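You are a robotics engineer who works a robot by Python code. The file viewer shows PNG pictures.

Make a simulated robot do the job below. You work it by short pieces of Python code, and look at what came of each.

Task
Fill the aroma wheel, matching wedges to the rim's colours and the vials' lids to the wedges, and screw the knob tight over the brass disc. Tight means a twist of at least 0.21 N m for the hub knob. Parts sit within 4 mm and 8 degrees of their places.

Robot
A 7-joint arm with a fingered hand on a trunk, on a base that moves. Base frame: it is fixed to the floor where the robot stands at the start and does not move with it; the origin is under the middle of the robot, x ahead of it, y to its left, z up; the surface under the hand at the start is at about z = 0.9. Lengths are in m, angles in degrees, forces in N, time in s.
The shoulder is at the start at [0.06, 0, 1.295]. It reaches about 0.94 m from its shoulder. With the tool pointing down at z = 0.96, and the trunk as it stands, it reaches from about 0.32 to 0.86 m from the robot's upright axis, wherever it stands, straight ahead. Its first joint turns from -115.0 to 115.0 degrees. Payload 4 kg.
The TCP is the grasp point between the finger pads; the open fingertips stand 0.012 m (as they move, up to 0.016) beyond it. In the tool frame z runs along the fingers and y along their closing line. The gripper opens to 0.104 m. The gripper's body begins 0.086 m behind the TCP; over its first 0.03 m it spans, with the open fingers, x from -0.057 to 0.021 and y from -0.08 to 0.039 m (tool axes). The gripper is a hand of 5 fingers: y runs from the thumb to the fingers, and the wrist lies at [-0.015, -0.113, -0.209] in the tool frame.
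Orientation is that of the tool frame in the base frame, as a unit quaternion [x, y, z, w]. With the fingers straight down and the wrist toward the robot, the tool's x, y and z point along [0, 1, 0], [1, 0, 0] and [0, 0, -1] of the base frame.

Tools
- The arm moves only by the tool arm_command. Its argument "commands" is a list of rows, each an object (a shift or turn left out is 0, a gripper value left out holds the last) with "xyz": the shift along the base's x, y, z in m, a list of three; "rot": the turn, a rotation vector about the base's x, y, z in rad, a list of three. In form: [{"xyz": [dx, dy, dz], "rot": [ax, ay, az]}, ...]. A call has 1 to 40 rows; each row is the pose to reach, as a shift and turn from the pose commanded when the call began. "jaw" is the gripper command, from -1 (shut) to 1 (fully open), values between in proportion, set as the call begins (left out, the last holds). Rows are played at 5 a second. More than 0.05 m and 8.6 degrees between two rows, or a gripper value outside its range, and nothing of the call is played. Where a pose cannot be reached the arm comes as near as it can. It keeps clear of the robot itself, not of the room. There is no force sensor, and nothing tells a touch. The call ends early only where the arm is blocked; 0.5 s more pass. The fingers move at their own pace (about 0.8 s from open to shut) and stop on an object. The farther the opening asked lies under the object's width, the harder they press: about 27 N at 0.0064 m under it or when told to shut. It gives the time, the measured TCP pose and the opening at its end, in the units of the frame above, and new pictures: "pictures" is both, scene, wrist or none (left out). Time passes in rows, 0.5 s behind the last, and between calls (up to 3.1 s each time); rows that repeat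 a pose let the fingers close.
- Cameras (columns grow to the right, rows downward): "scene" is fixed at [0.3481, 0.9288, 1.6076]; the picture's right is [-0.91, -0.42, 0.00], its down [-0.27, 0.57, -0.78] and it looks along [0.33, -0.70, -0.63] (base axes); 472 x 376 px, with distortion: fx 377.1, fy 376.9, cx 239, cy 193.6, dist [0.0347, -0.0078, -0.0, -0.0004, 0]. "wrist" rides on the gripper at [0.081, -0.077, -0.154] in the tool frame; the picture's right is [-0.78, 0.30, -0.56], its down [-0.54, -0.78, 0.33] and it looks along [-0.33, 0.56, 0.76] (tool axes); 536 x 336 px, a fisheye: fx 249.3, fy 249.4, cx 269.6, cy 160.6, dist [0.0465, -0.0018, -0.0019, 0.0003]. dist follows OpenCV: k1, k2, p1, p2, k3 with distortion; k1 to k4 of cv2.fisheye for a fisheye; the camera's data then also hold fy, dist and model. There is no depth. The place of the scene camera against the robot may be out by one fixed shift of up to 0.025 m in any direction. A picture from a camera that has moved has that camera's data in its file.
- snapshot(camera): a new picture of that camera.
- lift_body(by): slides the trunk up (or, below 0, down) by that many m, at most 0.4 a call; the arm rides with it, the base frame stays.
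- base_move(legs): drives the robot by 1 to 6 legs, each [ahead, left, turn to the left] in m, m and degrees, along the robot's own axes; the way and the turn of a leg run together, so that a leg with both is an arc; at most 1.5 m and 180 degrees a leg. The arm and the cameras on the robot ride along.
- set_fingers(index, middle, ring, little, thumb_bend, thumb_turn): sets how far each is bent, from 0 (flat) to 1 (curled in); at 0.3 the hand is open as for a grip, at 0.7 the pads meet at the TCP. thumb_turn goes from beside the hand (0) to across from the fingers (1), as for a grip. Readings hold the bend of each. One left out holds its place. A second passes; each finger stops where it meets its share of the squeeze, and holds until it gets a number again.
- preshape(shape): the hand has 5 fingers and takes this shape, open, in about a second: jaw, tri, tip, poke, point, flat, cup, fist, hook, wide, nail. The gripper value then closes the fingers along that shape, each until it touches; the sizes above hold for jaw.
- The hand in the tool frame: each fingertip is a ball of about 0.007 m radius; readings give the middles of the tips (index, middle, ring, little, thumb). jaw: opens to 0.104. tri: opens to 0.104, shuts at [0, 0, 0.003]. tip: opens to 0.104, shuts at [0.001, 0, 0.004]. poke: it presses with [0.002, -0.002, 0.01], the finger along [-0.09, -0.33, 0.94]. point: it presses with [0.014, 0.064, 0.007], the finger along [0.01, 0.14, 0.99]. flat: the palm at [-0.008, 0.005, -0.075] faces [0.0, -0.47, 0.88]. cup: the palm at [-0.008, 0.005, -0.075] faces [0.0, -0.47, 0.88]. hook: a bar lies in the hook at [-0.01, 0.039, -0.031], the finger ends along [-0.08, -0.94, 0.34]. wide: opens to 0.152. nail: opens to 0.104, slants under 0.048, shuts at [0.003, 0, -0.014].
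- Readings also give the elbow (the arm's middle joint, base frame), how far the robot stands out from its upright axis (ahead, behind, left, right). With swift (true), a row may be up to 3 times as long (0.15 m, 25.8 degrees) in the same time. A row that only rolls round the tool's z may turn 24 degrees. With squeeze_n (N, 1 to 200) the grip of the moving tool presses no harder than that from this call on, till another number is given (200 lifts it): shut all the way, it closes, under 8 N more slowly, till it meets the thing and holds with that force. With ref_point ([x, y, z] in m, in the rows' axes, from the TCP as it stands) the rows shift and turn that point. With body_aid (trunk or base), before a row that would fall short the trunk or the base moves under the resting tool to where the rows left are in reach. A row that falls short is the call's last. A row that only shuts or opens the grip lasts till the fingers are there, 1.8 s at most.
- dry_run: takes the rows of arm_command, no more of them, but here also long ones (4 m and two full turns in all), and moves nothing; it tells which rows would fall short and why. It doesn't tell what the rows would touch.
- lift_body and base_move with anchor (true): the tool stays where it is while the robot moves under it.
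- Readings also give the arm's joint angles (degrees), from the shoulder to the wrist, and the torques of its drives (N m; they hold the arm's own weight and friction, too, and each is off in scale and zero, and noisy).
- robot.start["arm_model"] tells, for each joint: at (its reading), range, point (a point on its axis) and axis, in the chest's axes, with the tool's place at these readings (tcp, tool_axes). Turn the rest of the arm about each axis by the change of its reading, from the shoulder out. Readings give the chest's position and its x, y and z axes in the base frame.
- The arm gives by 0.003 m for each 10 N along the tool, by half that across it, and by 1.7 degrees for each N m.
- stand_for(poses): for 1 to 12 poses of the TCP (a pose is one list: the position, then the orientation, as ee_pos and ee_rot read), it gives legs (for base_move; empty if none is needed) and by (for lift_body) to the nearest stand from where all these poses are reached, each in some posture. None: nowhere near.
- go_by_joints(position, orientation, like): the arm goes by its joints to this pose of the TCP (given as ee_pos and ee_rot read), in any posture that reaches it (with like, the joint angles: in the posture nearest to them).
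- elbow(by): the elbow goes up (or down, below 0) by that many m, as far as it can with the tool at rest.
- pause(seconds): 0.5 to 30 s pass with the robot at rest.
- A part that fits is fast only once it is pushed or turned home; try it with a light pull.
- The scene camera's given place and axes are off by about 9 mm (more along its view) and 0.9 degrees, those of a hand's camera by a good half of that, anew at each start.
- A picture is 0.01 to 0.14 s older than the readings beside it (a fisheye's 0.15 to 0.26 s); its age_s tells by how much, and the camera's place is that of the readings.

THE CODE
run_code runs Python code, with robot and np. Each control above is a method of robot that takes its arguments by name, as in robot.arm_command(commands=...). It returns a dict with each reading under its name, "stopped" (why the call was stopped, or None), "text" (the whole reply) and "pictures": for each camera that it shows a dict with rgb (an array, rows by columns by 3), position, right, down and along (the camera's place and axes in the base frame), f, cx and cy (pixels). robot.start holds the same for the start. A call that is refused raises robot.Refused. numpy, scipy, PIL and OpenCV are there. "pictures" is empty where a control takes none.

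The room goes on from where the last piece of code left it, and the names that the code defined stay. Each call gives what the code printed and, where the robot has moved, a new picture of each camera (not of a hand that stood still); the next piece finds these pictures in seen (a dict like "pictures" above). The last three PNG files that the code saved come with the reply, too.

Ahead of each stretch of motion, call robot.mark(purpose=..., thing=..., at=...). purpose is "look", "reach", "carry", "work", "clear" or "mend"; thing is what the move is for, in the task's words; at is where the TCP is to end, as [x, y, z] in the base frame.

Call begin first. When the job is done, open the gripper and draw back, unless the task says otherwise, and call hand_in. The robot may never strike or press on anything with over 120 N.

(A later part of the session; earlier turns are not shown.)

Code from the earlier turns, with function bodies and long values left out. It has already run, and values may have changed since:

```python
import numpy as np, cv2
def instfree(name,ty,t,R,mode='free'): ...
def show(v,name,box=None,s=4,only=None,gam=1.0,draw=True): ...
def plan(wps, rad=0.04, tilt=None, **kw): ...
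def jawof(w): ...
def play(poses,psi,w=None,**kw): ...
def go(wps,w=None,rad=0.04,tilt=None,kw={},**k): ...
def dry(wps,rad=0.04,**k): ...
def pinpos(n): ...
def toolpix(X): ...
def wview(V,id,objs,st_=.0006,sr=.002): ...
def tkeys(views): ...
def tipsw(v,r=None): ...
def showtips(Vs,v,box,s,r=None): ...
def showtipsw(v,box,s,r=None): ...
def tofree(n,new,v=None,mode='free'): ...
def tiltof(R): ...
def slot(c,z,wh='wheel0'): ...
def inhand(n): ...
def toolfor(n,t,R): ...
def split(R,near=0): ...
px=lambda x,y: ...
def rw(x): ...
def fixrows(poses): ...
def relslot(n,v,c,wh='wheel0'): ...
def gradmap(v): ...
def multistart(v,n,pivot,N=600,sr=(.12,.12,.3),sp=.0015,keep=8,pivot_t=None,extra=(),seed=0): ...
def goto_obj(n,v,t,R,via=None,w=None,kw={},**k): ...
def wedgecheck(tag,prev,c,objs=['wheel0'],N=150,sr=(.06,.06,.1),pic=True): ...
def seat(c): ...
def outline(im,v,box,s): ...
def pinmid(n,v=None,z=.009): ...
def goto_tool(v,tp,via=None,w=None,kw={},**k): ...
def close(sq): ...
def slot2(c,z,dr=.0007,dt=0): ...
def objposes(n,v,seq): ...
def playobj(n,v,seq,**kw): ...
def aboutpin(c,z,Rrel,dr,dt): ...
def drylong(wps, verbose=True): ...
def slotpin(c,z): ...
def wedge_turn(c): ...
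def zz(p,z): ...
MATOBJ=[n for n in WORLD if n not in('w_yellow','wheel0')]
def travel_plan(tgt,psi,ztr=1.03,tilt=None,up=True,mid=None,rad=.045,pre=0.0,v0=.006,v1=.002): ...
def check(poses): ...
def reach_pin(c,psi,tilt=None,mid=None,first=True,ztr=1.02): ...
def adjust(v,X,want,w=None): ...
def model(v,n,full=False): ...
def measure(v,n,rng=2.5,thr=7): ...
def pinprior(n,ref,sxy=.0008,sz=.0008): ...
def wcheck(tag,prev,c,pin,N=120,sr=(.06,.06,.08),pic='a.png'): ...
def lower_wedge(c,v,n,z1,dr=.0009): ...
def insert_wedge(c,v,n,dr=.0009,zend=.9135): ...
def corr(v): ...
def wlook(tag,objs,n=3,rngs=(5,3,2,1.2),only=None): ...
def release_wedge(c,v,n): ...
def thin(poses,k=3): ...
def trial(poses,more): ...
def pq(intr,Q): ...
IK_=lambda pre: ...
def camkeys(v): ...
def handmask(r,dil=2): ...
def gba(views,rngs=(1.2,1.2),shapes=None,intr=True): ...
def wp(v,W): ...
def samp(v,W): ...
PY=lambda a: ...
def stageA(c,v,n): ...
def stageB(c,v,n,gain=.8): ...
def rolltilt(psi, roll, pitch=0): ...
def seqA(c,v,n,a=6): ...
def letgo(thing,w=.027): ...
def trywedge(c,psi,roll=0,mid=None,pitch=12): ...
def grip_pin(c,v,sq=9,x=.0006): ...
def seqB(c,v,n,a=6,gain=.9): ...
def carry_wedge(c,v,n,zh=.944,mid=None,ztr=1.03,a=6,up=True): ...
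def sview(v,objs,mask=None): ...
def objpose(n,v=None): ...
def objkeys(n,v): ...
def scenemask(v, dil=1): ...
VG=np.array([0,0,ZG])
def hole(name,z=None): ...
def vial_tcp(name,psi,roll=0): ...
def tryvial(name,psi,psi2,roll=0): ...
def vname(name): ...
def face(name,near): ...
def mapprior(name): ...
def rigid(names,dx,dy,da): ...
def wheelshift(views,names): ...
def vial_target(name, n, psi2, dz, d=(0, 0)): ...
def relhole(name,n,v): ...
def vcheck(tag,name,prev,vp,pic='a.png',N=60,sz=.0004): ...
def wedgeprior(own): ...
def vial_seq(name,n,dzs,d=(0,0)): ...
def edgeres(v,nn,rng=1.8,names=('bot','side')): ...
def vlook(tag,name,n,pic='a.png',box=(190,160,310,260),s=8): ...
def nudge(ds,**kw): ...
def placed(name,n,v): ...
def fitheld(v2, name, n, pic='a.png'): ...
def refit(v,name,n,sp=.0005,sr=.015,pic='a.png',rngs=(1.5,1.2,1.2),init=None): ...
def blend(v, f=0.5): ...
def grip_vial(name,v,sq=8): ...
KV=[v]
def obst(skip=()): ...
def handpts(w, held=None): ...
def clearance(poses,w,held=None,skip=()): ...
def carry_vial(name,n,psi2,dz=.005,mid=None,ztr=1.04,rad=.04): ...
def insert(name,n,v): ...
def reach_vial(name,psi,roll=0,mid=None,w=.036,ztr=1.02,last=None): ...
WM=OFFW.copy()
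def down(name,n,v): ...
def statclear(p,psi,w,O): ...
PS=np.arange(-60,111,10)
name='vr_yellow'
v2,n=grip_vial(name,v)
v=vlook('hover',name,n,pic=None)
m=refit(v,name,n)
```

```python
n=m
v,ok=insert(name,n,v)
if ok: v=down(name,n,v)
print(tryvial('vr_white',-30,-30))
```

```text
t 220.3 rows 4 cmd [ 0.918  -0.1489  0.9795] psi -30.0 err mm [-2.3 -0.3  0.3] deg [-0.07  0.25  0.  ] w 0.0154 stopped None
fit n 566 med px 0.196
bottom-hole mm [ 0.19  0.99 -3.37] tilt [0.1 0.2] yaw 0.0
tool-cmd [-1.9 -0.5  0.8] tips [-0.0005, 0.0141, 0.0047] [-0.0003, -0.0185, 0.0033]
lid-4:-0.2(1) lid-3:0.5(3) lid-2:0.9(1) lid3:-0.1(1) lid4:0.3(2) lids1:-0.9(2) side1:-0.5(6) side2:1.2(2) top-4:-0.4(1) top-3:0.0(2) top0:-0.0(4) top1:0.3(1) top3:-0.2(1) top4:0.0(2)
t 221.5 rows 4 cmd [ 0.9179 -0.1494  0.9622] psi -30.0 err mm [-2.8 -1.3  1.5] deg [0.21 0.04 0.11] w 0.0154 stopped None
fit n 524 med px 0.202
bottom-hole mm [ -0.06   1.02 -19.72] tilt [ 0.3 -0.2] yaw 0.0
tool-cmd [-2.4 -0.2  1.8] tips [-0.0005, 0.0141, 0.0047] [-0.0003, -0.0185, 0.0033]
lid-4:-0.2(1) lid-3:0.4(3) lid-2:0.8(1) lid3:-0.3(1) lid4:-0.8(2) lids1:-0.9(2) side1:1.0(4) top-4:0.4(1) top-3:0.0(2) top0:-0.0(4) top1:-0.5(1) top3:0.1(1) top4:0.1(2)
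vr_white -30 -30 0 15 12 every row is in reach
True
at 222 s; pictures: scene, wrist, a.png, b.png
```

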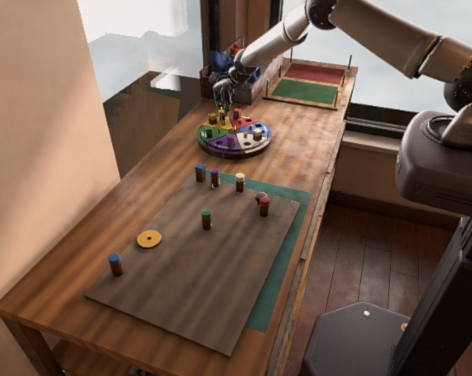

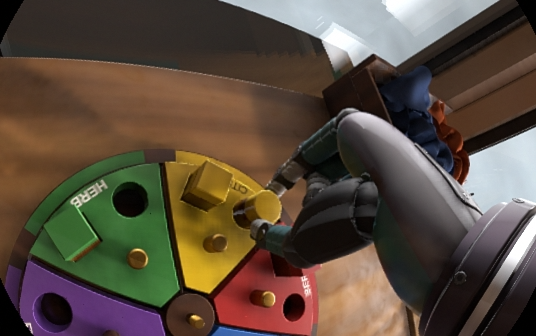

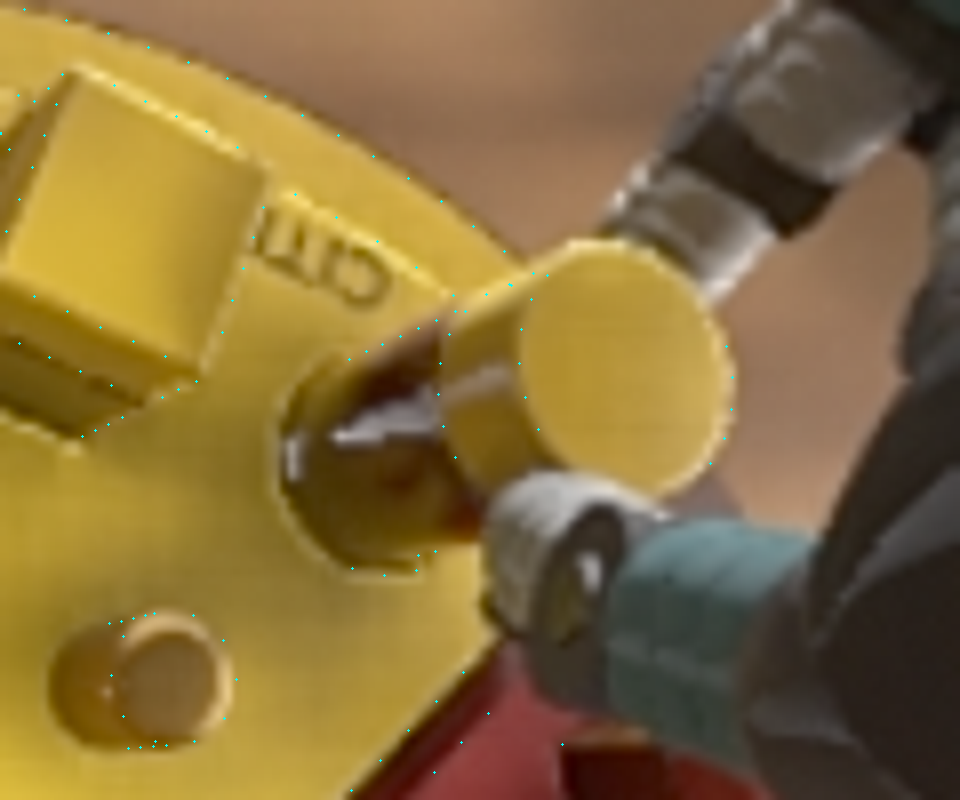

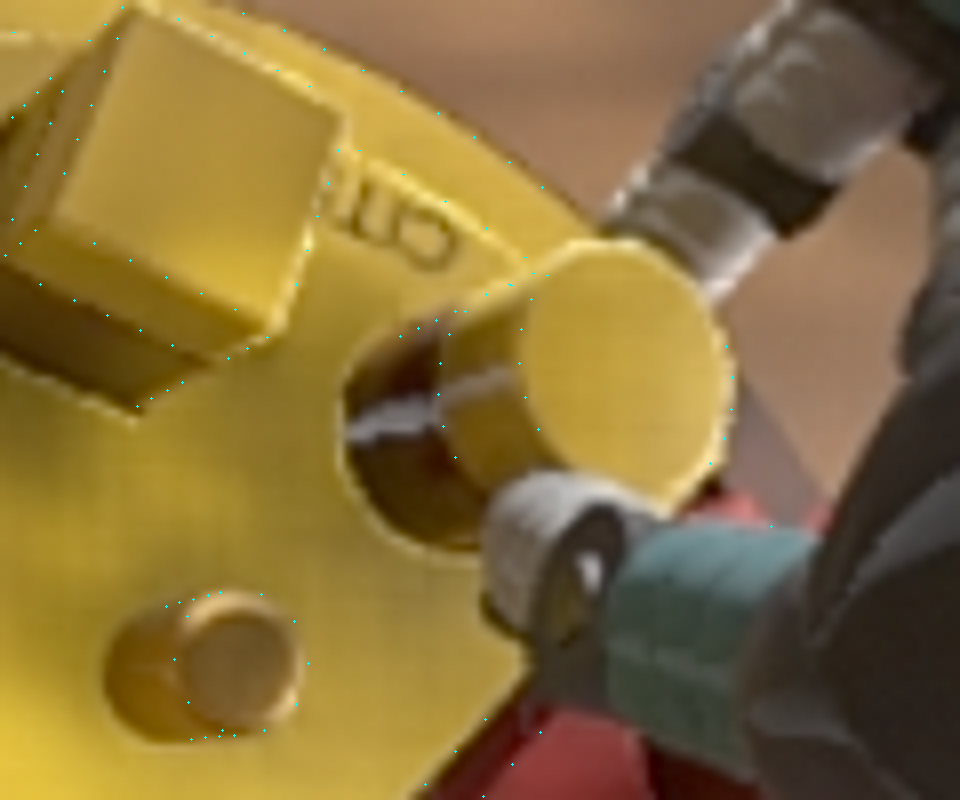

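```python
placed(name,n,v)
letgo(vname(name),w=.034)
name='vr_white'
v=reach_vial(name,-30)
show(v,'a.png',(150,110,350,290),5,gam=.7)
```

```text
t 223.0 rows 1 cmd [ 0.9179 -0.1494  0.9622] psi -30.0 err mm [-1.3 -0.7 -0. ] deg [0.25 0.19 0.11] w 0.0345 stopped None
clearance 21.8 mm ('p_vs_red', array([ 0.915, -0.151,  0.963]))
t 227.0 rows 15 cmd [0.7032 0.1706 0.9634] psi -30.0 err mm [-1.  -0.8  0.4] deg [-0.11  0.2  -0.1 ] w 0.0356 stopped None
[-44.6, 59.0, -34.8, 110.3, 27.0, -4.7, 32.9]
fit n 308 med px 0.274
off [-0.0006 -0.0005  0.001 ] vial in tool [-0.001  -0.0022  0.0077] yaw 0.0
at 227 s; pictures: scene, wrist, a.png
```

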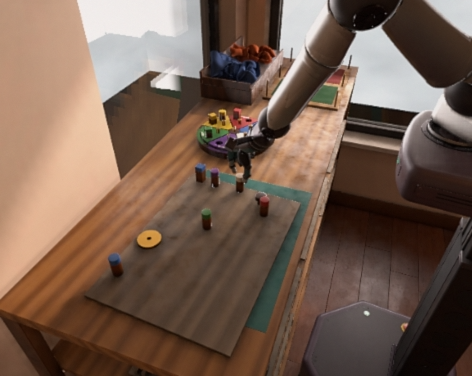

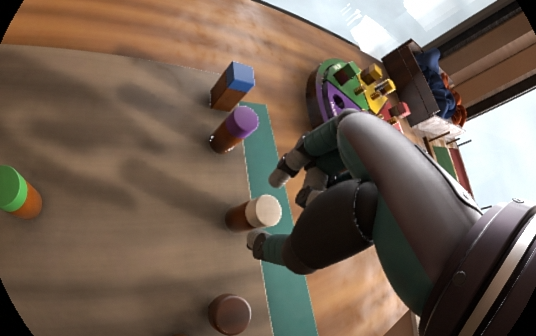

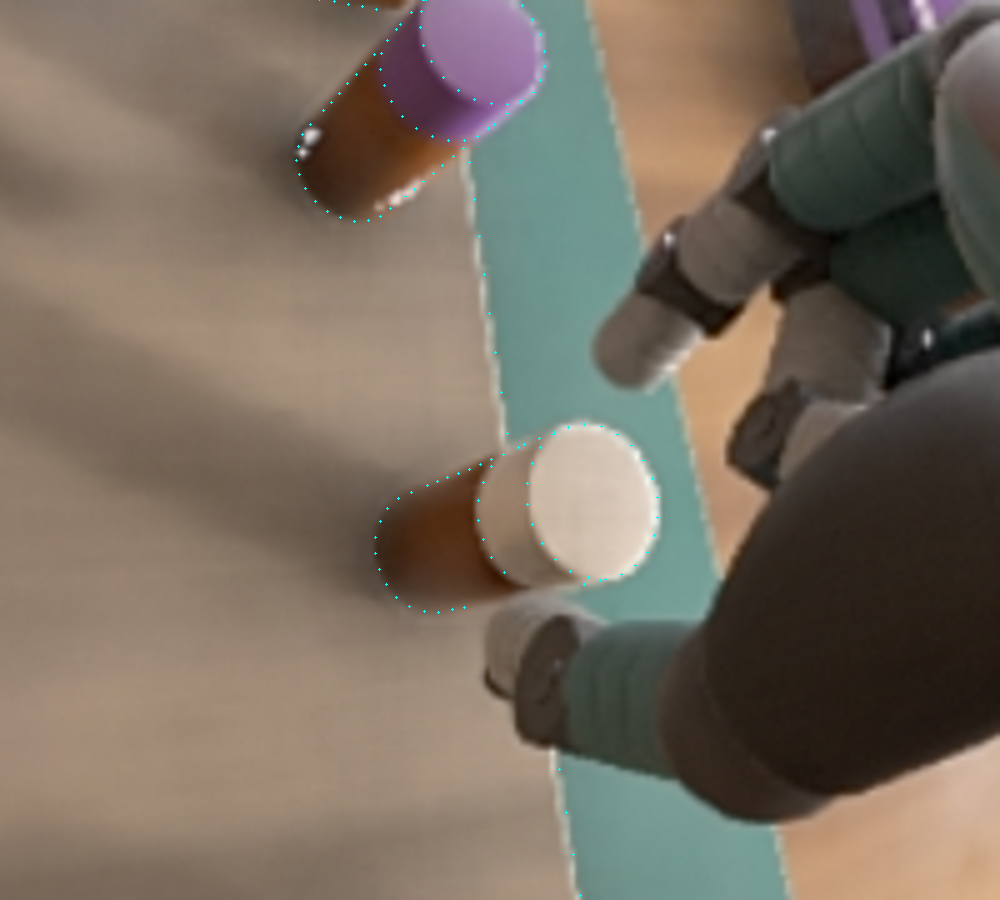

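```python
KV.append(v)
MM=np.array([-.002,-.0012,.001])
def blend(v,f=.5,M=None):
    M=WM if M is None else M
    v=dict(v); off=corr(v)[0]; p,R=v['cmd']; v['cmd']=(p+(off-(f*off+(1-f)*M))*[1,1,0],R); return v
def grip_vial(name,v,sq=8):
    adjust(blend(v,.5,MM),objpose(name)[0]+VG,[.0001,-.0005,.0035]); close(sq)
    MATOBJ.remove(name); v2=wlook('grip '+name,list(MATOBJ)); n='h'+v2['id']; instfree(n,name[:2],np.zeros(3),np.eye(3),'hand')
    print('off',(corr(v2)[0]*1e3).round(1)); fitheld(v2,name,n); return v2,n
v2,n=grip_vial(name,v); KV.append(v2)
```

```text
t 227.7 rows 2 cmd [0.7019 0.1709 0.9592] psi -30.0 err mm [-1.1 -1.3 -0.6] deg [-0.11  0.2  -0.1 ] w 0.0356 stopped None
t 229.3 rows 1 cmd [0.7019 0.1709 0.9592] psi -30.0 err mm [-1.  -1.3 -0.7] deg [-0.11  0.2  -0.1 ] w 0.018 stopped None
[0.0001, 0.0148, 0.0041] [0.0005, -0.0178, 0.0033]
fit n 248 med px 0.324
off [-1.  -1.5  0.1]
scores [np.float64(21.1), np.float64(21.1), np.float64(21.1)]
grip pt [ 0.891  -0.8514  2.3439] foot moved [-0.4  0.8  0.2] tilt [0.7 0.9] turn 0.0
bot-4:0.1(1) bot-3:0.0(3) bot-2:0.1(1) bot2:-0.1(3) bot3:0.2(3) bot4:0.3(2) lid-4:-0.3(2) lid-3:0.2(2) lid-2:0.4(1) lid4:-0.1(2) lids1:-0.3(1) side1:0.2(7) side2:0.3(1) top-4:0.1(2) top0:0.1(4) top1:-0.0(2) top3:0.2(1) top4:0.3(2)
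at 229 s; pictures: scene, wrist, a.png
```

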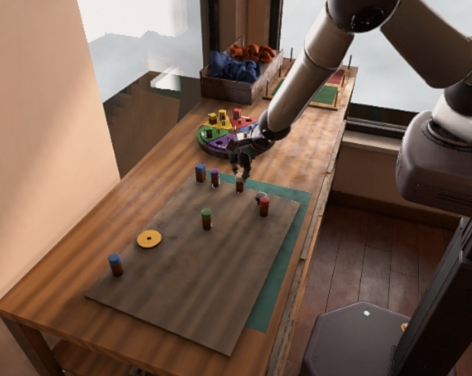

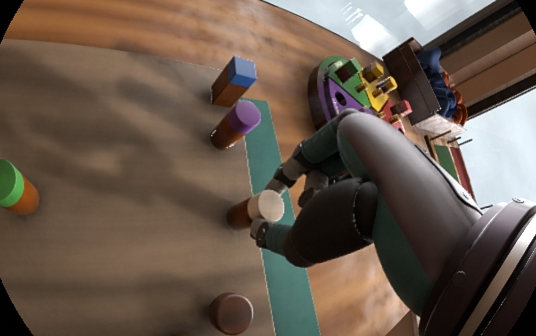

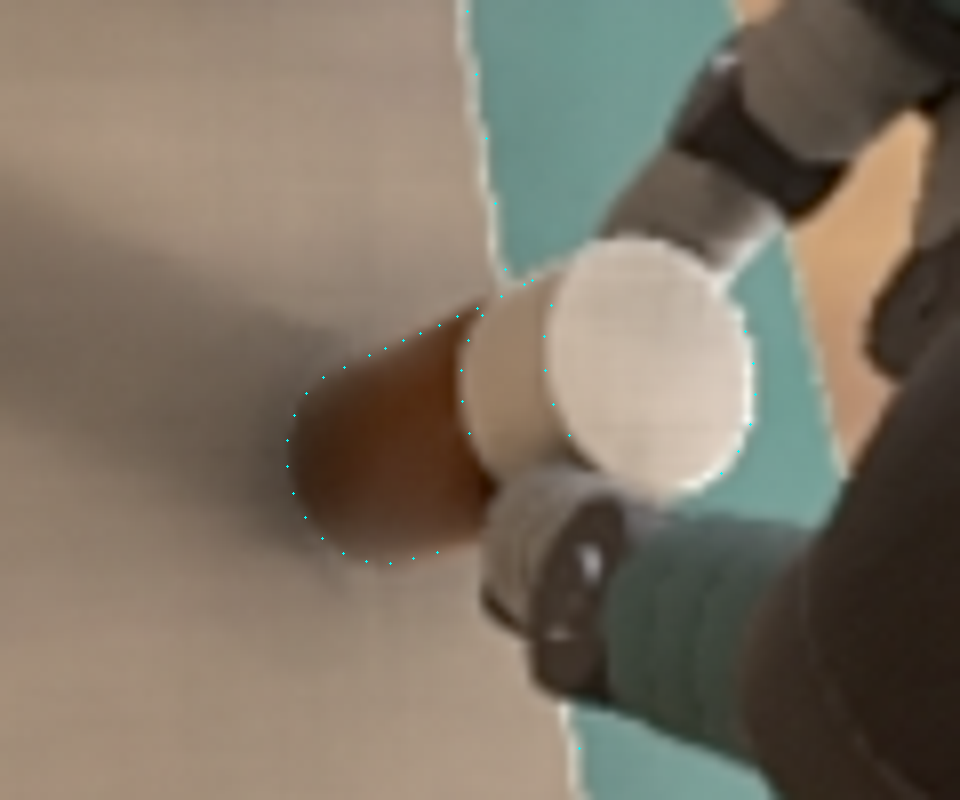

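```python
carry_vial(name,n,-30)
v=vlook('hover',name,n,pic=None); m=refit(v,name,n)
```

```text
clearance 16.8 mm ('p_vs_white', array([ 0.768, -0.036,  1.002]))
t 232.2 rows 11 cmd [ 0.7706 -0.0346  0.9865] psi -30.0 err mm [-1.5 -2.2  2.2] deg [-0.2   0.31  0.15] w 0.0173 stopped None
[-0.5, 53.6, -17.5, 99.1, 9.0, -6.5, 14.8]
fit n 685 med px 0.277
bottom-hole mm [ 0.03 -0.96  5.09] tilt [-0.1  0.2] yaw 0.0
tool-cmd [-2.2 -2.2  1.1] tips [0.0012, 0.0156, 0.0037] [0.0005, -0.0178, 0.0033]
bot-4:-0.3(1) bot-3:-0.8(3) bot-2:0.9(1) bot2:0.1(3) bot3:-0.1(3) bot4:-0.2(2) lid-4:-0.7(2) lid-3:-0.3(2) lid-2:0.1(1) lid4:-0.2(2) lids1:-0.2(1) side1:1.1(7) side2:1.4(1) top-4:-0.3(2) top-1:-1.2(1) top0:-0.1(4) top1:-0.1(2) top3:0.2(1) top4:0.2(2)
foot shift [ 0.56  0.06 -0.06] grip shift [ 0.3   0.22 -0.05] rot [0.2 0.3 0. ]
bottom-hole mm [ 0.36 -0.5   5.15] tilt [0.2 0.2] yaw 0.0
bot-4:0.2(1) bot-3:-0.2(3) bot-2:1.4(1) bot2:0.0(3) bot3:-0.0(3) bot4:0.1(2) lid-4:-0.4(2) lid-3:0.2(2) lid-2:0.6(1) lid4:-0.1(2) lids1:-0.7(1) side1:0.6(7) side2:1.0(1) top-4:-0.1(2) top-1:-1.2(1) top0:-0.1(4) top1:-0.6(2) top3:-0.0(1) top4:0.2(2)
at 232 s; pictures: scene, wrist, a.png
```

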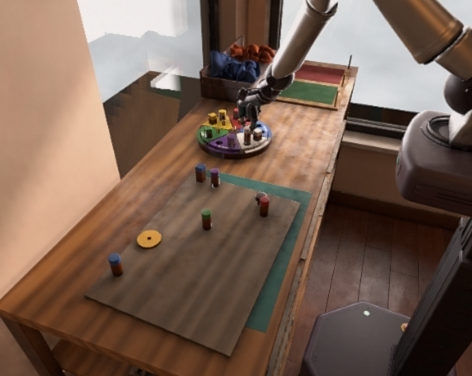

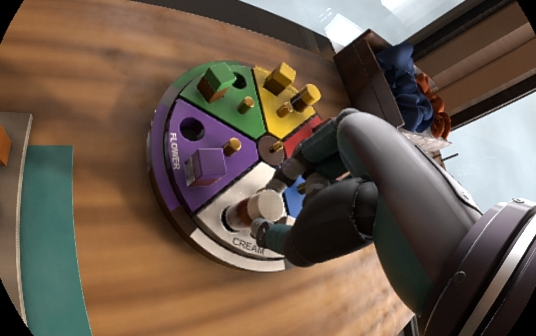

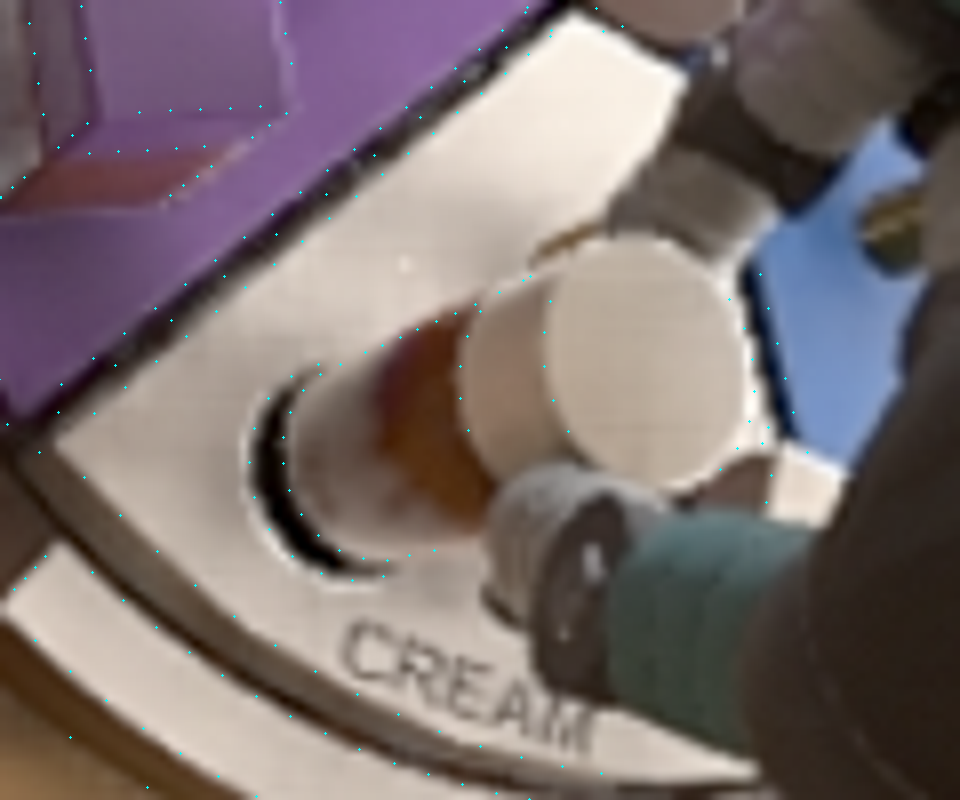

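```python
n=m
v,ok=insert(name,n,v)
if ok: v=down(name,n,v)
for a,b in((0,50),(0,55),(0,60),(10,65)): tryvial('vr_red',a,b)
print([int(statclear(objpose('vr_red')[0]+VG+[0,0,.0035],ps,.036,obst(('vr_red',)))*1e3) for ps in PS])
```

```text
t 233.4 rows 4 cmd [ 0.7702 -0.0343  0.9783] psi -30.0 err mm [-1.6 -2.   0.8] deg [0.11 0.41 0.02] w 0.0173 stopped None
fit n 668 med px 0.278
bottom-hole mm [ 0.61  0.17 -3.67] tilt [0.3 0.1] yaw 0.0
tool-cmd [-1.6 -1.9  0.5] tips [0.0012, 0.0156, 0.0037] [0.0005, -0.0178, 0.0033]
lid-4:-0.4(2) lid-3:0.1(2) lid-2:0.5(1) lid4:-0.1(2) lids1:-0.6(1) side1:0.6(7) side2:-0.3(1) top-4:-0.1(2) top-1:0.6(1) top0:1.1(4) top1:-0.3(2) top3:0.0(1) top4:0.2(2)
t 234.4 rows 4 cmd [ 0.7699 -0.0345  0.961 ] psi -30.0 err mm [-0.9 -1.9  2. ] deg [-0.07  0.39  0.03] w 0.0174 stopped None
fit n 644 med px 0.278
bottom-hole mm [  0.14  -1.05 -20.28] tilt [-0.2  0.1] yaw 0.0
tool-cmd [-1.8 -2.5  1.2] tips [0.0012, 0.0156, 0.0037] [0.0005, -0.0178, 0.0033]
lid-4:-0.3(2) lid-3:-0.1(2) lid-2:0.1(1) lid4:0.1(2) lids1:-0.4(1) side1:1.2(3) top-4:0.1(2) top-1:0.7(1) top0:1.0(4) top1:-0.2(2) top3:0.3(1) top4:0.4(2)
vr_red 0 50 0 13 12 every row is in reach
vr_red 0 55 0 13 13 every row is in reach
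vr_red 0 60 0 13 13 would fall short: row 12, 13 (row 12: joint 4 at its end (1 is at the shoulder); short by 0.007 m and 1.0 degrees; the last pose is in reach with the trunk moved by -0.05 m; with body_aid the robot lo
vr_red 10 65 0 13 13 would fall short: row 12, 13 (row 12: joint 4 at its end (1 is at the shoulder); short by 0.033 m and 3.0 degrees; no clear posture reaches the last pose from here; it does with the base 0.1 m ahead a
[7, 8, 8, 9, 12, 15, 18, 22, 25, 29, 28, 24, 21, 17, 14, 11, 9, 8]
at 234 s; pictures: scene, wrist, a.png, b.png
```

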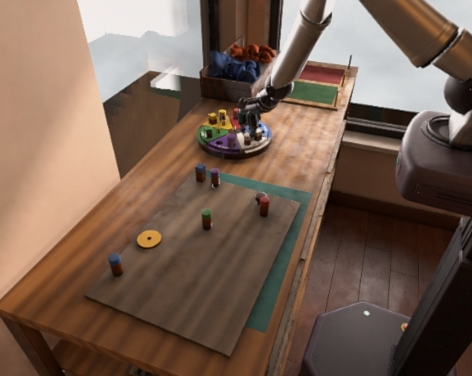

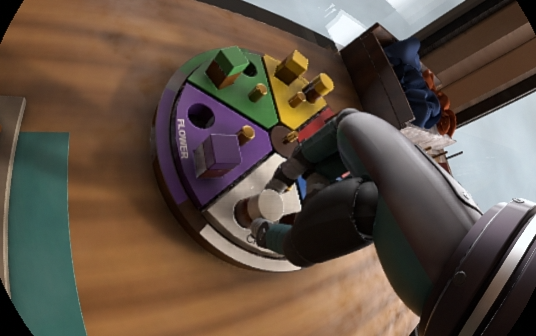

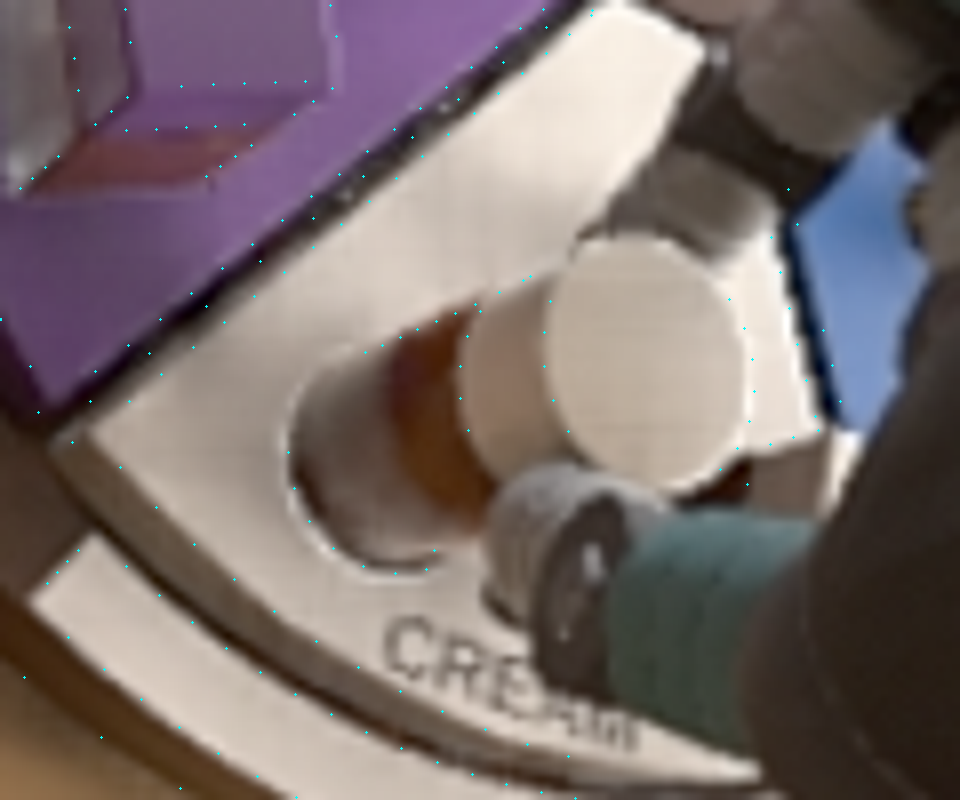

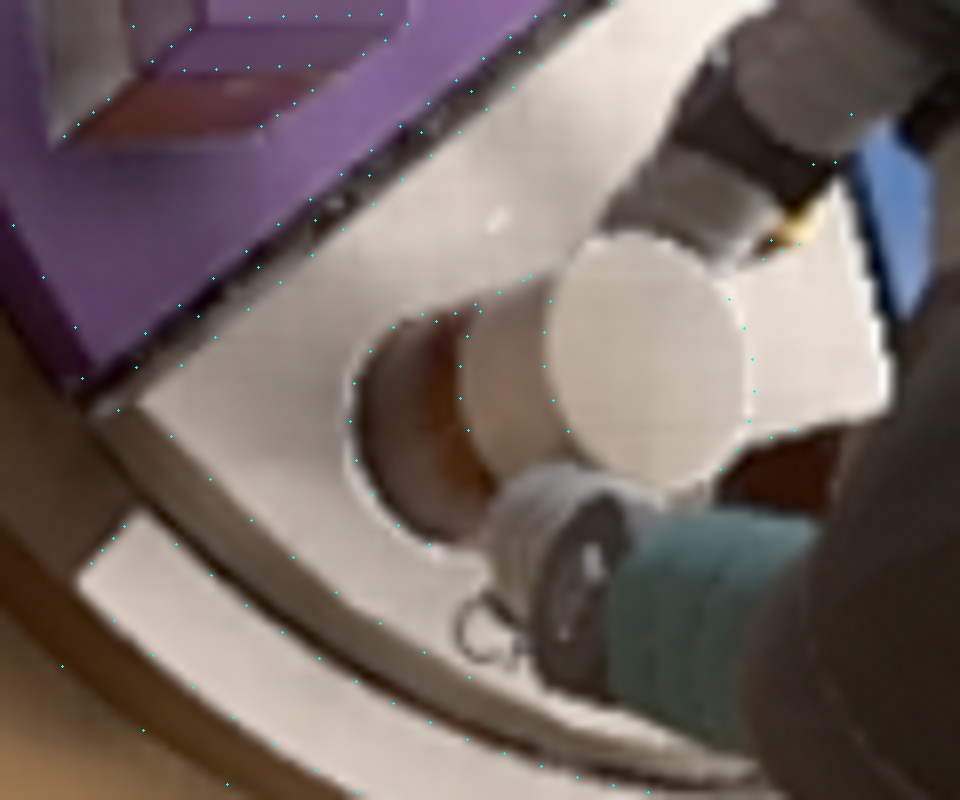

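```python
placed(name,n,v)
print(tryvial('vr_red',15,52))
letgo(vname(name),w=.034)
name='vr_red'
v=reach_vial(name,15); KV.append(v)
show(v,'a.png',(150,110,350,290),5,gam=.7)
```

```text
vr_red 15 52 0 13 12 every row is in reach
True
t 235.9 rows 1 cmd [ 0.7699 -0.0345  0.961 ] psi -30.0 err mm [-1.7 -2.9  0.8] deg [-0.07  0.39  0.03] w 0.0326 stopped None
clearance 24.7 mm ('p_vs_white', array([ 0.767, -0.036,  0.962]))
t 238.9 rows 13 cmd [0.6028 0.2369 0.9634] psi 15.0 err mm [-1.2 -1.1 -0.6] deg [-0.18  0.14 -0.05] w 0.0369 stopped None
[-20.5, 47.9, -3.8, 128.7, -0.8, -33.4, 4.7]
fit n 232 med px 0.294
off [-0.0015 -0.0019  0.0005] vial in tool [ 0.0012 -0.0017  0.0072] yaw 0.0
at 239 s; pictures: scene, wrist, a.png
```

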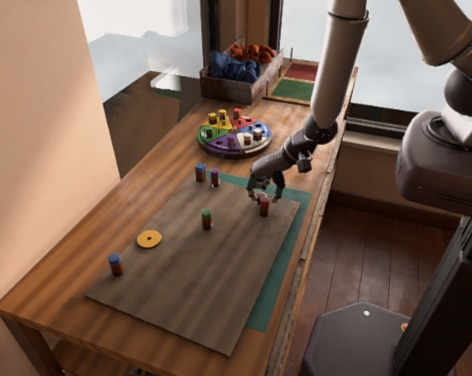

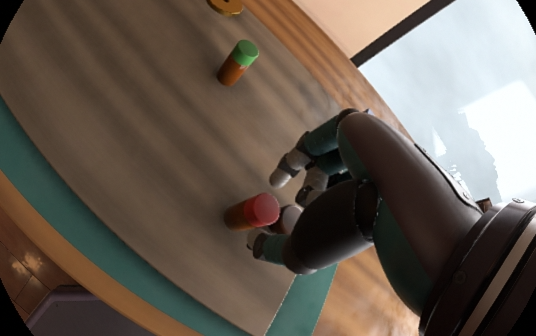

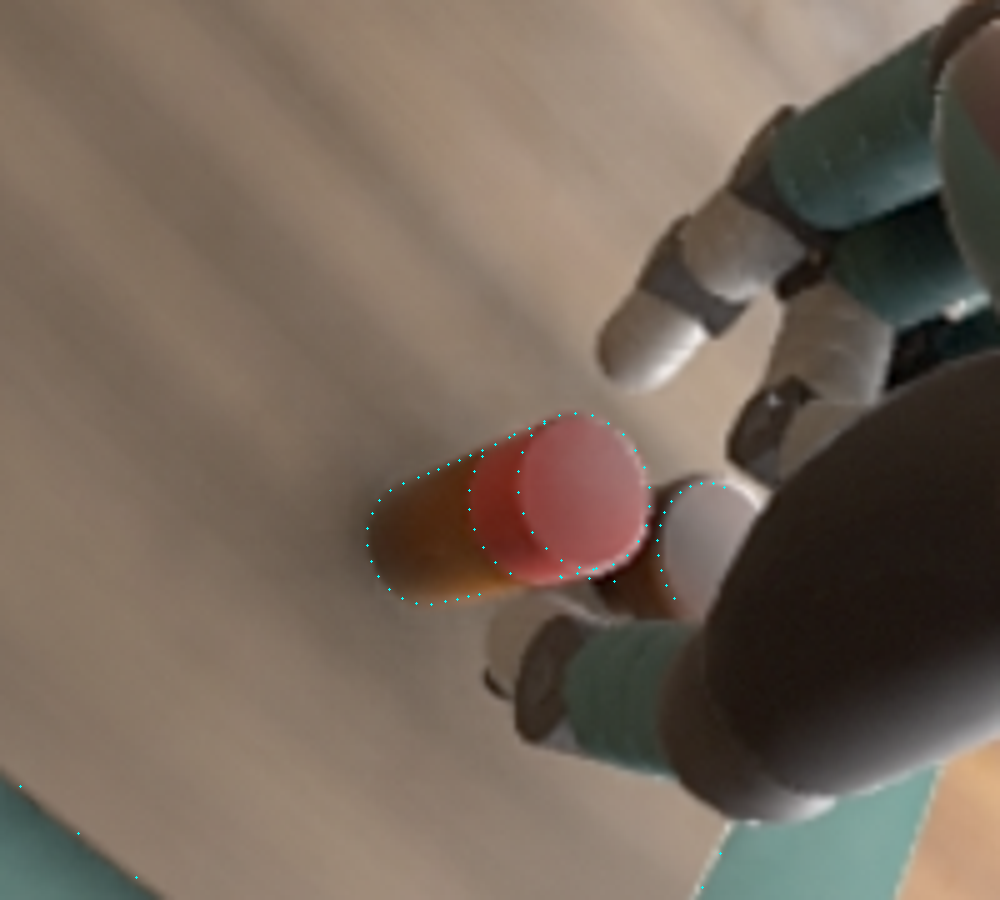

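```python
v2,n=grip_vial(name,v); KV.append(v2)
```

```text
t 239.5 rows 2 cmd [0.6016 0.2373 0.9597] psi 15.0 err mm [-1.6 -1.   0.7] deg [-0.18  0.14 -0.05] w 0.0369 stopped None
t 241.1 rows 1 cmd [0.6016 0.2373 0.9597] psi 15.0 err mm [-1.5 -1.1  0.6] deg [-0.25  0.05 -0.05] w 0.0211 stopped None
[-0.0005, 0.0185, 0.0042] [-0.0003, -0.0162, 0.0022]
fit n 174 med px 0.279
off [-1.  -2.1  0.6]
scores [np.float64(17.3), np.float64(17.3), np.float64(17.3)]
grip pt [1.1601 2.0339 3.413 ] foot moved [0.6 0.8 0.3] tilt [-0.4  3. ] turn -0.0
bot-4:0.3(2) bot-3:0.1(2) bot-2:0.1(1) bot2:0.7(3) bot3:-0.1(3) bot4:0.2(2) lid-4:-0.5(2) lid-3:-0.3(1) lid-2:-0.6(1) lid4:-0.3(2) lids1:0.6(2) side1:0.2(7) side2:0.4(1) top-4:0.0(2) top-3:0.2(1) top0:-0.1(4) top1:0.1(2) top3:0.3(2) top4:0.1(2)
at 241 s; pictures: scene, wrist, a.png
```

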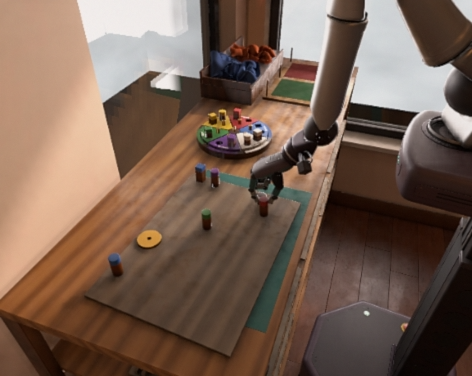

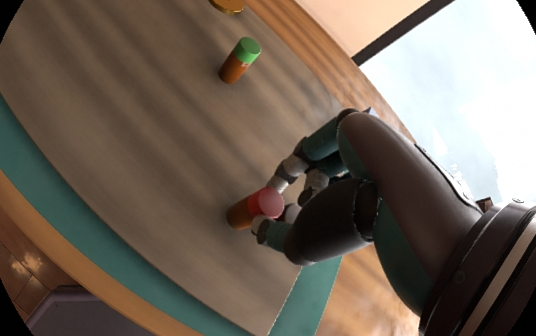

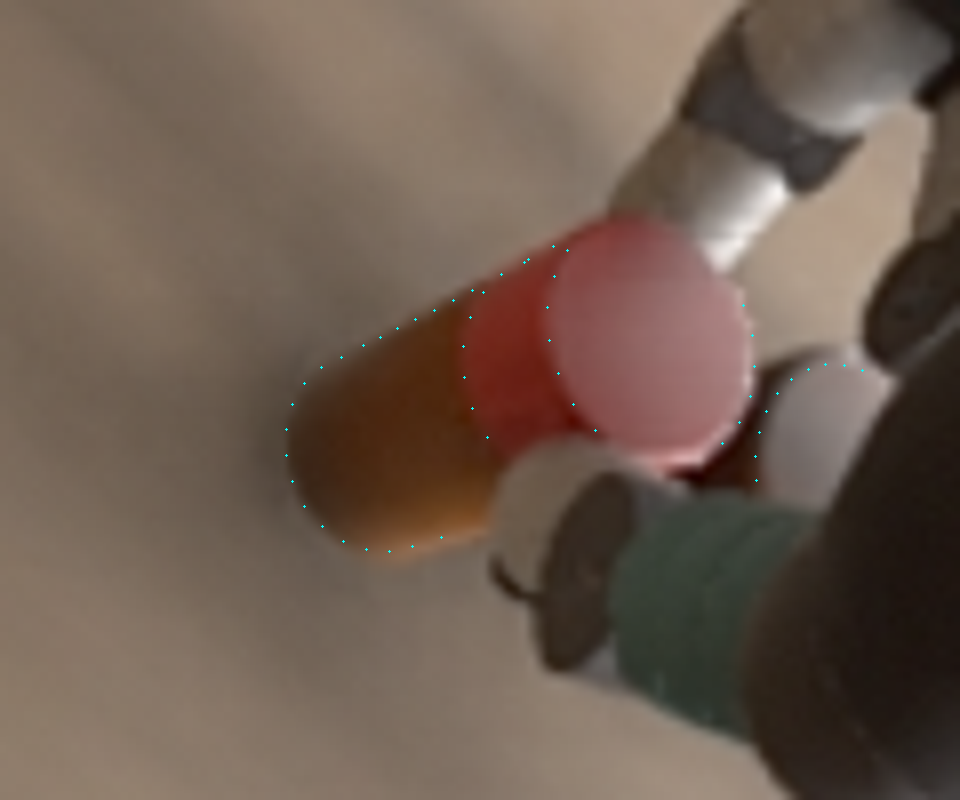

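```python
carry_vial(name,n,52)
v=vlook('hover',name,n,pic=None); m=refit(v,name,n)
```

```text
clearance 16.8 mm ('p_vs_red', array([ 0.828, -0.184,  1.003]))
t 245.5 rows 17 cmd [ 0.8303 -0.183   0.9875] psi 52.0 err mm [-0.6 -3.8  0.8] deg [ 0.07 -0.03  0.04] w 0.0191 stopped None
[52.0, 95.9, 82.0, 30.3, -45.9, 72.0, -83.6]
fit n 900 med px 0.249
bottom-hole mm [ 1.57 -1.98  5.46] tilt [-0. -0.] yaw 0.0
tool-cmd [-0.9 -3.4  1.5] tips [-0.0005, 0.0185, 0.0042] [0.0008, -0.0146, 0.0029]
bot-4:0.1(2) bot-3:-0.1(1) bot-2:0.2(1) bot2:0.6(3) bot3:0.6(3) bot4:-0.1(2) lid-4:-0.6(2) lid-3:-0.9(2) lid-2:-0.2(1) lid4:-0.7(2) lids1:0.4(2) side1:-0.1(7) side2:0.6(1) top-4:-1.1(1) top0:1.3(4) top1:-0.1(2) top3:-0.5(1) top4:-1.3(2)
foot shift [0.06 0.41 0.15] grip shift [ 0.29 -0.23  0.12] rot [-0.8 -0.3 -0. ]
bottom-hole mm [ 1.78 -1.62  5.33] tilt [ 0.5 -0.8] yaw 0.0
bot-4:0.1(2) bot-3:0.1(1) bot-2:0.6(1) bot2:0.2(3) bot3:0.2(3) bot4:-0.1(2) lid-4:-0.2(2) lid-3:-0.7(2) lid-2:-0.1(1) lid4:-0.2(2) lids1:0.2(2) side1:0.2(7) side2:0.2(1) top-4:-0.5(1) top0:1.0(4) top1:0.5(2) top3:0.3(1) top4:-0.5(2)
at 246 s; pictures: scene, wrist, a.png
```

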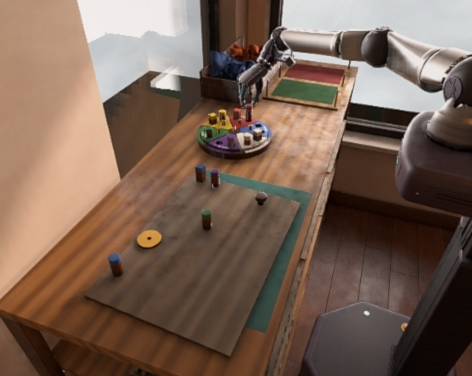

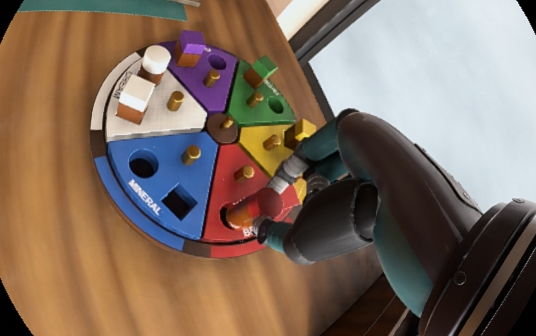

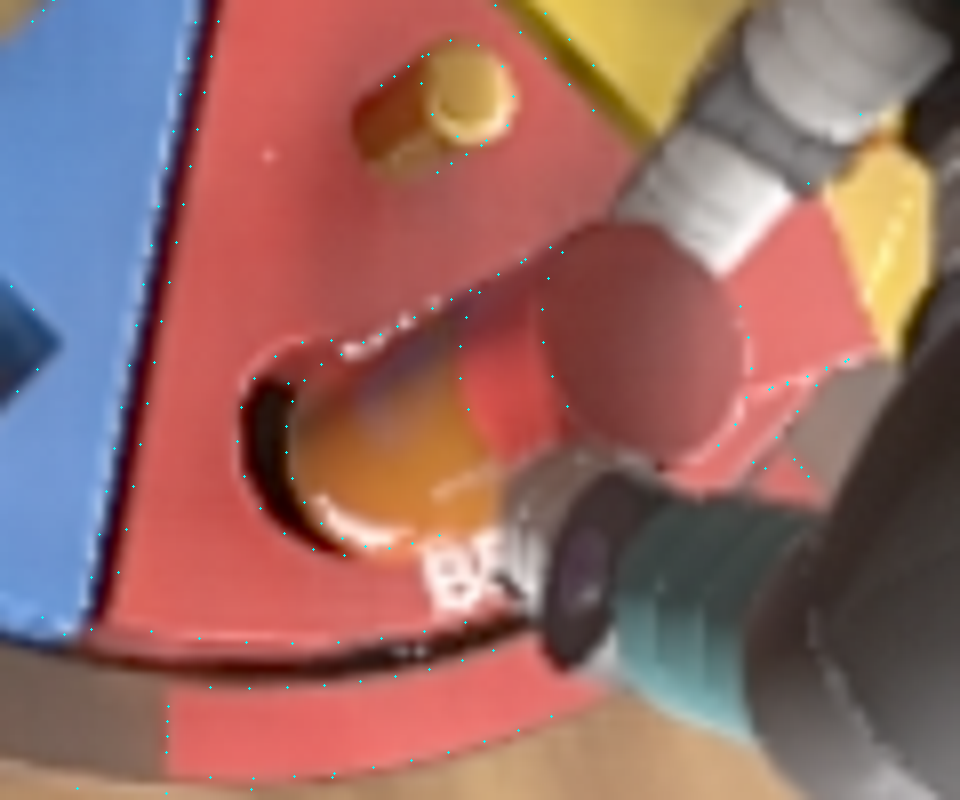

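```python
n=m
playobj(n,blend(v,.6),vial_seq(name,n,[.0025,.0018]))
v=vlook('over',name,n)
```

```text
t 247.0 rows 2 cmd [ 0.8298 -0.1818  0.984 ] psi 52.0 err mm [-1.5 -1.9  1.3] deg [ 0.11  0.09 -0.01] w 0.0191 stopped None
fit n 885 med px 0.252
bottom-hole mm [-0.35  0.55  1.16] tilt [-0.   0.2] yaw 0.0
tool-cmd [-1.7 -2.   0.8] tips [-0.0005, 0.0185, 0.0042] [0.0008, -0.0146, 0.0029]
bot-4:-1.0(2) bot-3:-1.0(2) bot-2:0.5(1) bot2:0.0(3) bot3:0.3(3) bot4:-0.5(2) lid-4:-0.2(2) lid-3:-0.8(2) lid-2:-0.1(1) lid4:-0.1(2) lids1:0.2(2) side1:0.2(7) side2:0.2(1) top-4:-0.6(1) top-3:0.7(1) top0:-0.0(4) top1:-0.4(2) top3:0.3(1) top4:-0.6(2)
at 247 s; pictures: scene, wrist, a.png
```

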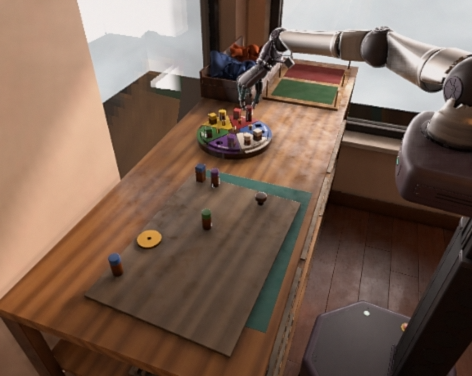

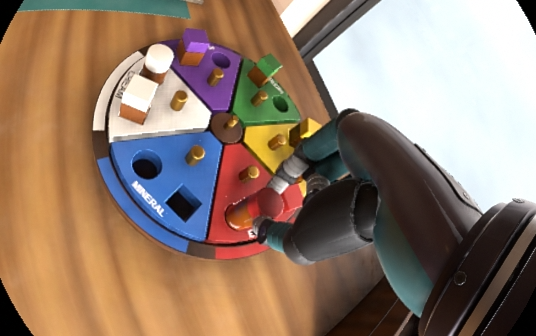

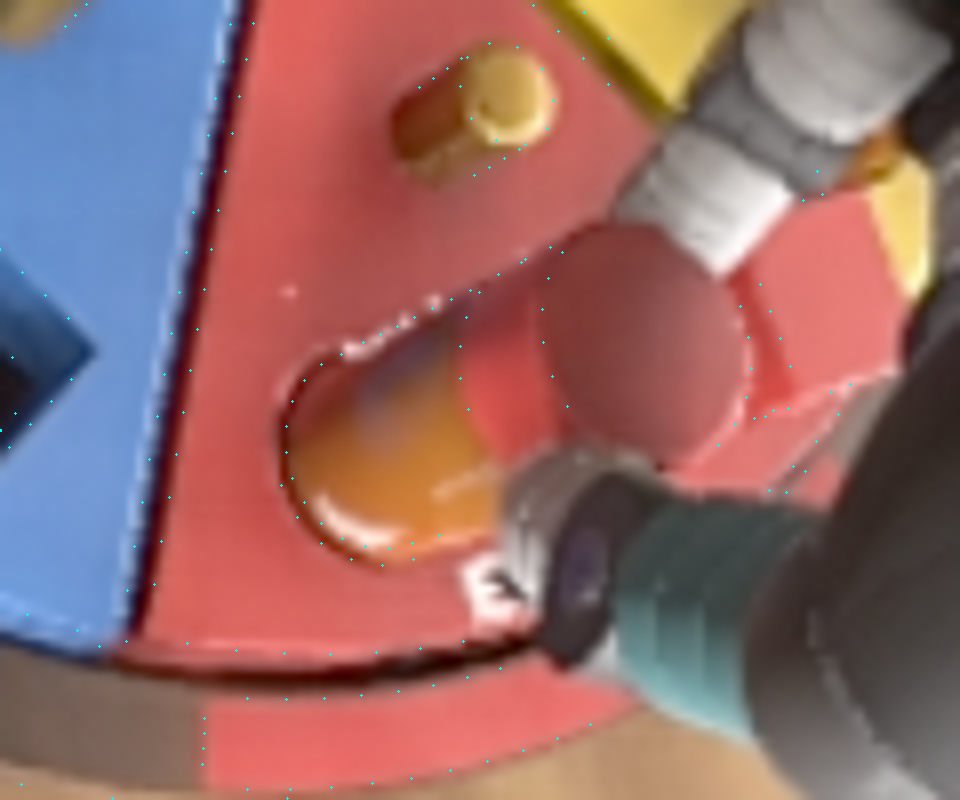

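```python
nudge([(.3,-.6,-1.5),(.3,-.6,-4),(.3,-.6,-4.7)])
v=vlook('enter',name,n)
if v['rel']['e'][2]<-.0018: v=down(name,n,v)
tryvial('vr_purple',62,62)
```

```text
t 248.0 rows 3 cmd [ 0.8301 -0.1824  0.9793] psi 52.0 err mm [-2.2 -1.7 -0.7] deg [ 0.03  0.23 -0.01] w 0.0191 stopped None
fit n 873 med px 0.258
bottom-hole mm [-0.86  0.73 -3.12] tilt [0.  0.2] yaw 0.0
tool-cmd [-2.4 -1.3  1.2] tips [-0.0005, 0.0185, 0.0042] [0.0008, -0.0146, 0.0029]
lid-4:-0.2(2) lid-3:-0.8(2) lid-2:-0.1(1) lid4:-0.1(2) lids1:0.2(2) side1:0.2(7) side2:-1.3(1) top-4:-1.0(2) top-3:-1.7(1) top0:-0.0(4) top1:-0.1(2) top3:0.1(1) top4:-0.7(2)
t 249.1 rows 4 cmd [ 0.8307 -0.183   0.9622] psi 51.9 err mm [-2.1 -3.3  2.6] deg [-0.15  0.17  0.15] w 0.0203 stopped None
fit n 828 med px 0.241
bottom-hole mm [  0.42  -0.35 -19.95] tilt [-0.2  0.1] yaw 0.0
tool-cmd [-1.9 -1.5  1.6] tips [-0.0002, 0.017, 0.0037] [-0.0004, -0.0159, 0.0029]
lid-4:-0.1(2) lid-3:-0.3(1) lid-2:-0.1(1) lid3:-0.3(1) lid4:-0.2(2) lids1:-0.1(2) side1:0.4(3) top-4:0.0(2) top0:-0.4(4) top1:-0.5(2) top3:0.3(2) top4:-0.3(2)
vr_purple 62 62 0 14 11 every row is in reach
at 249 s; pictures: scene, wrist, a.png, b.png
```

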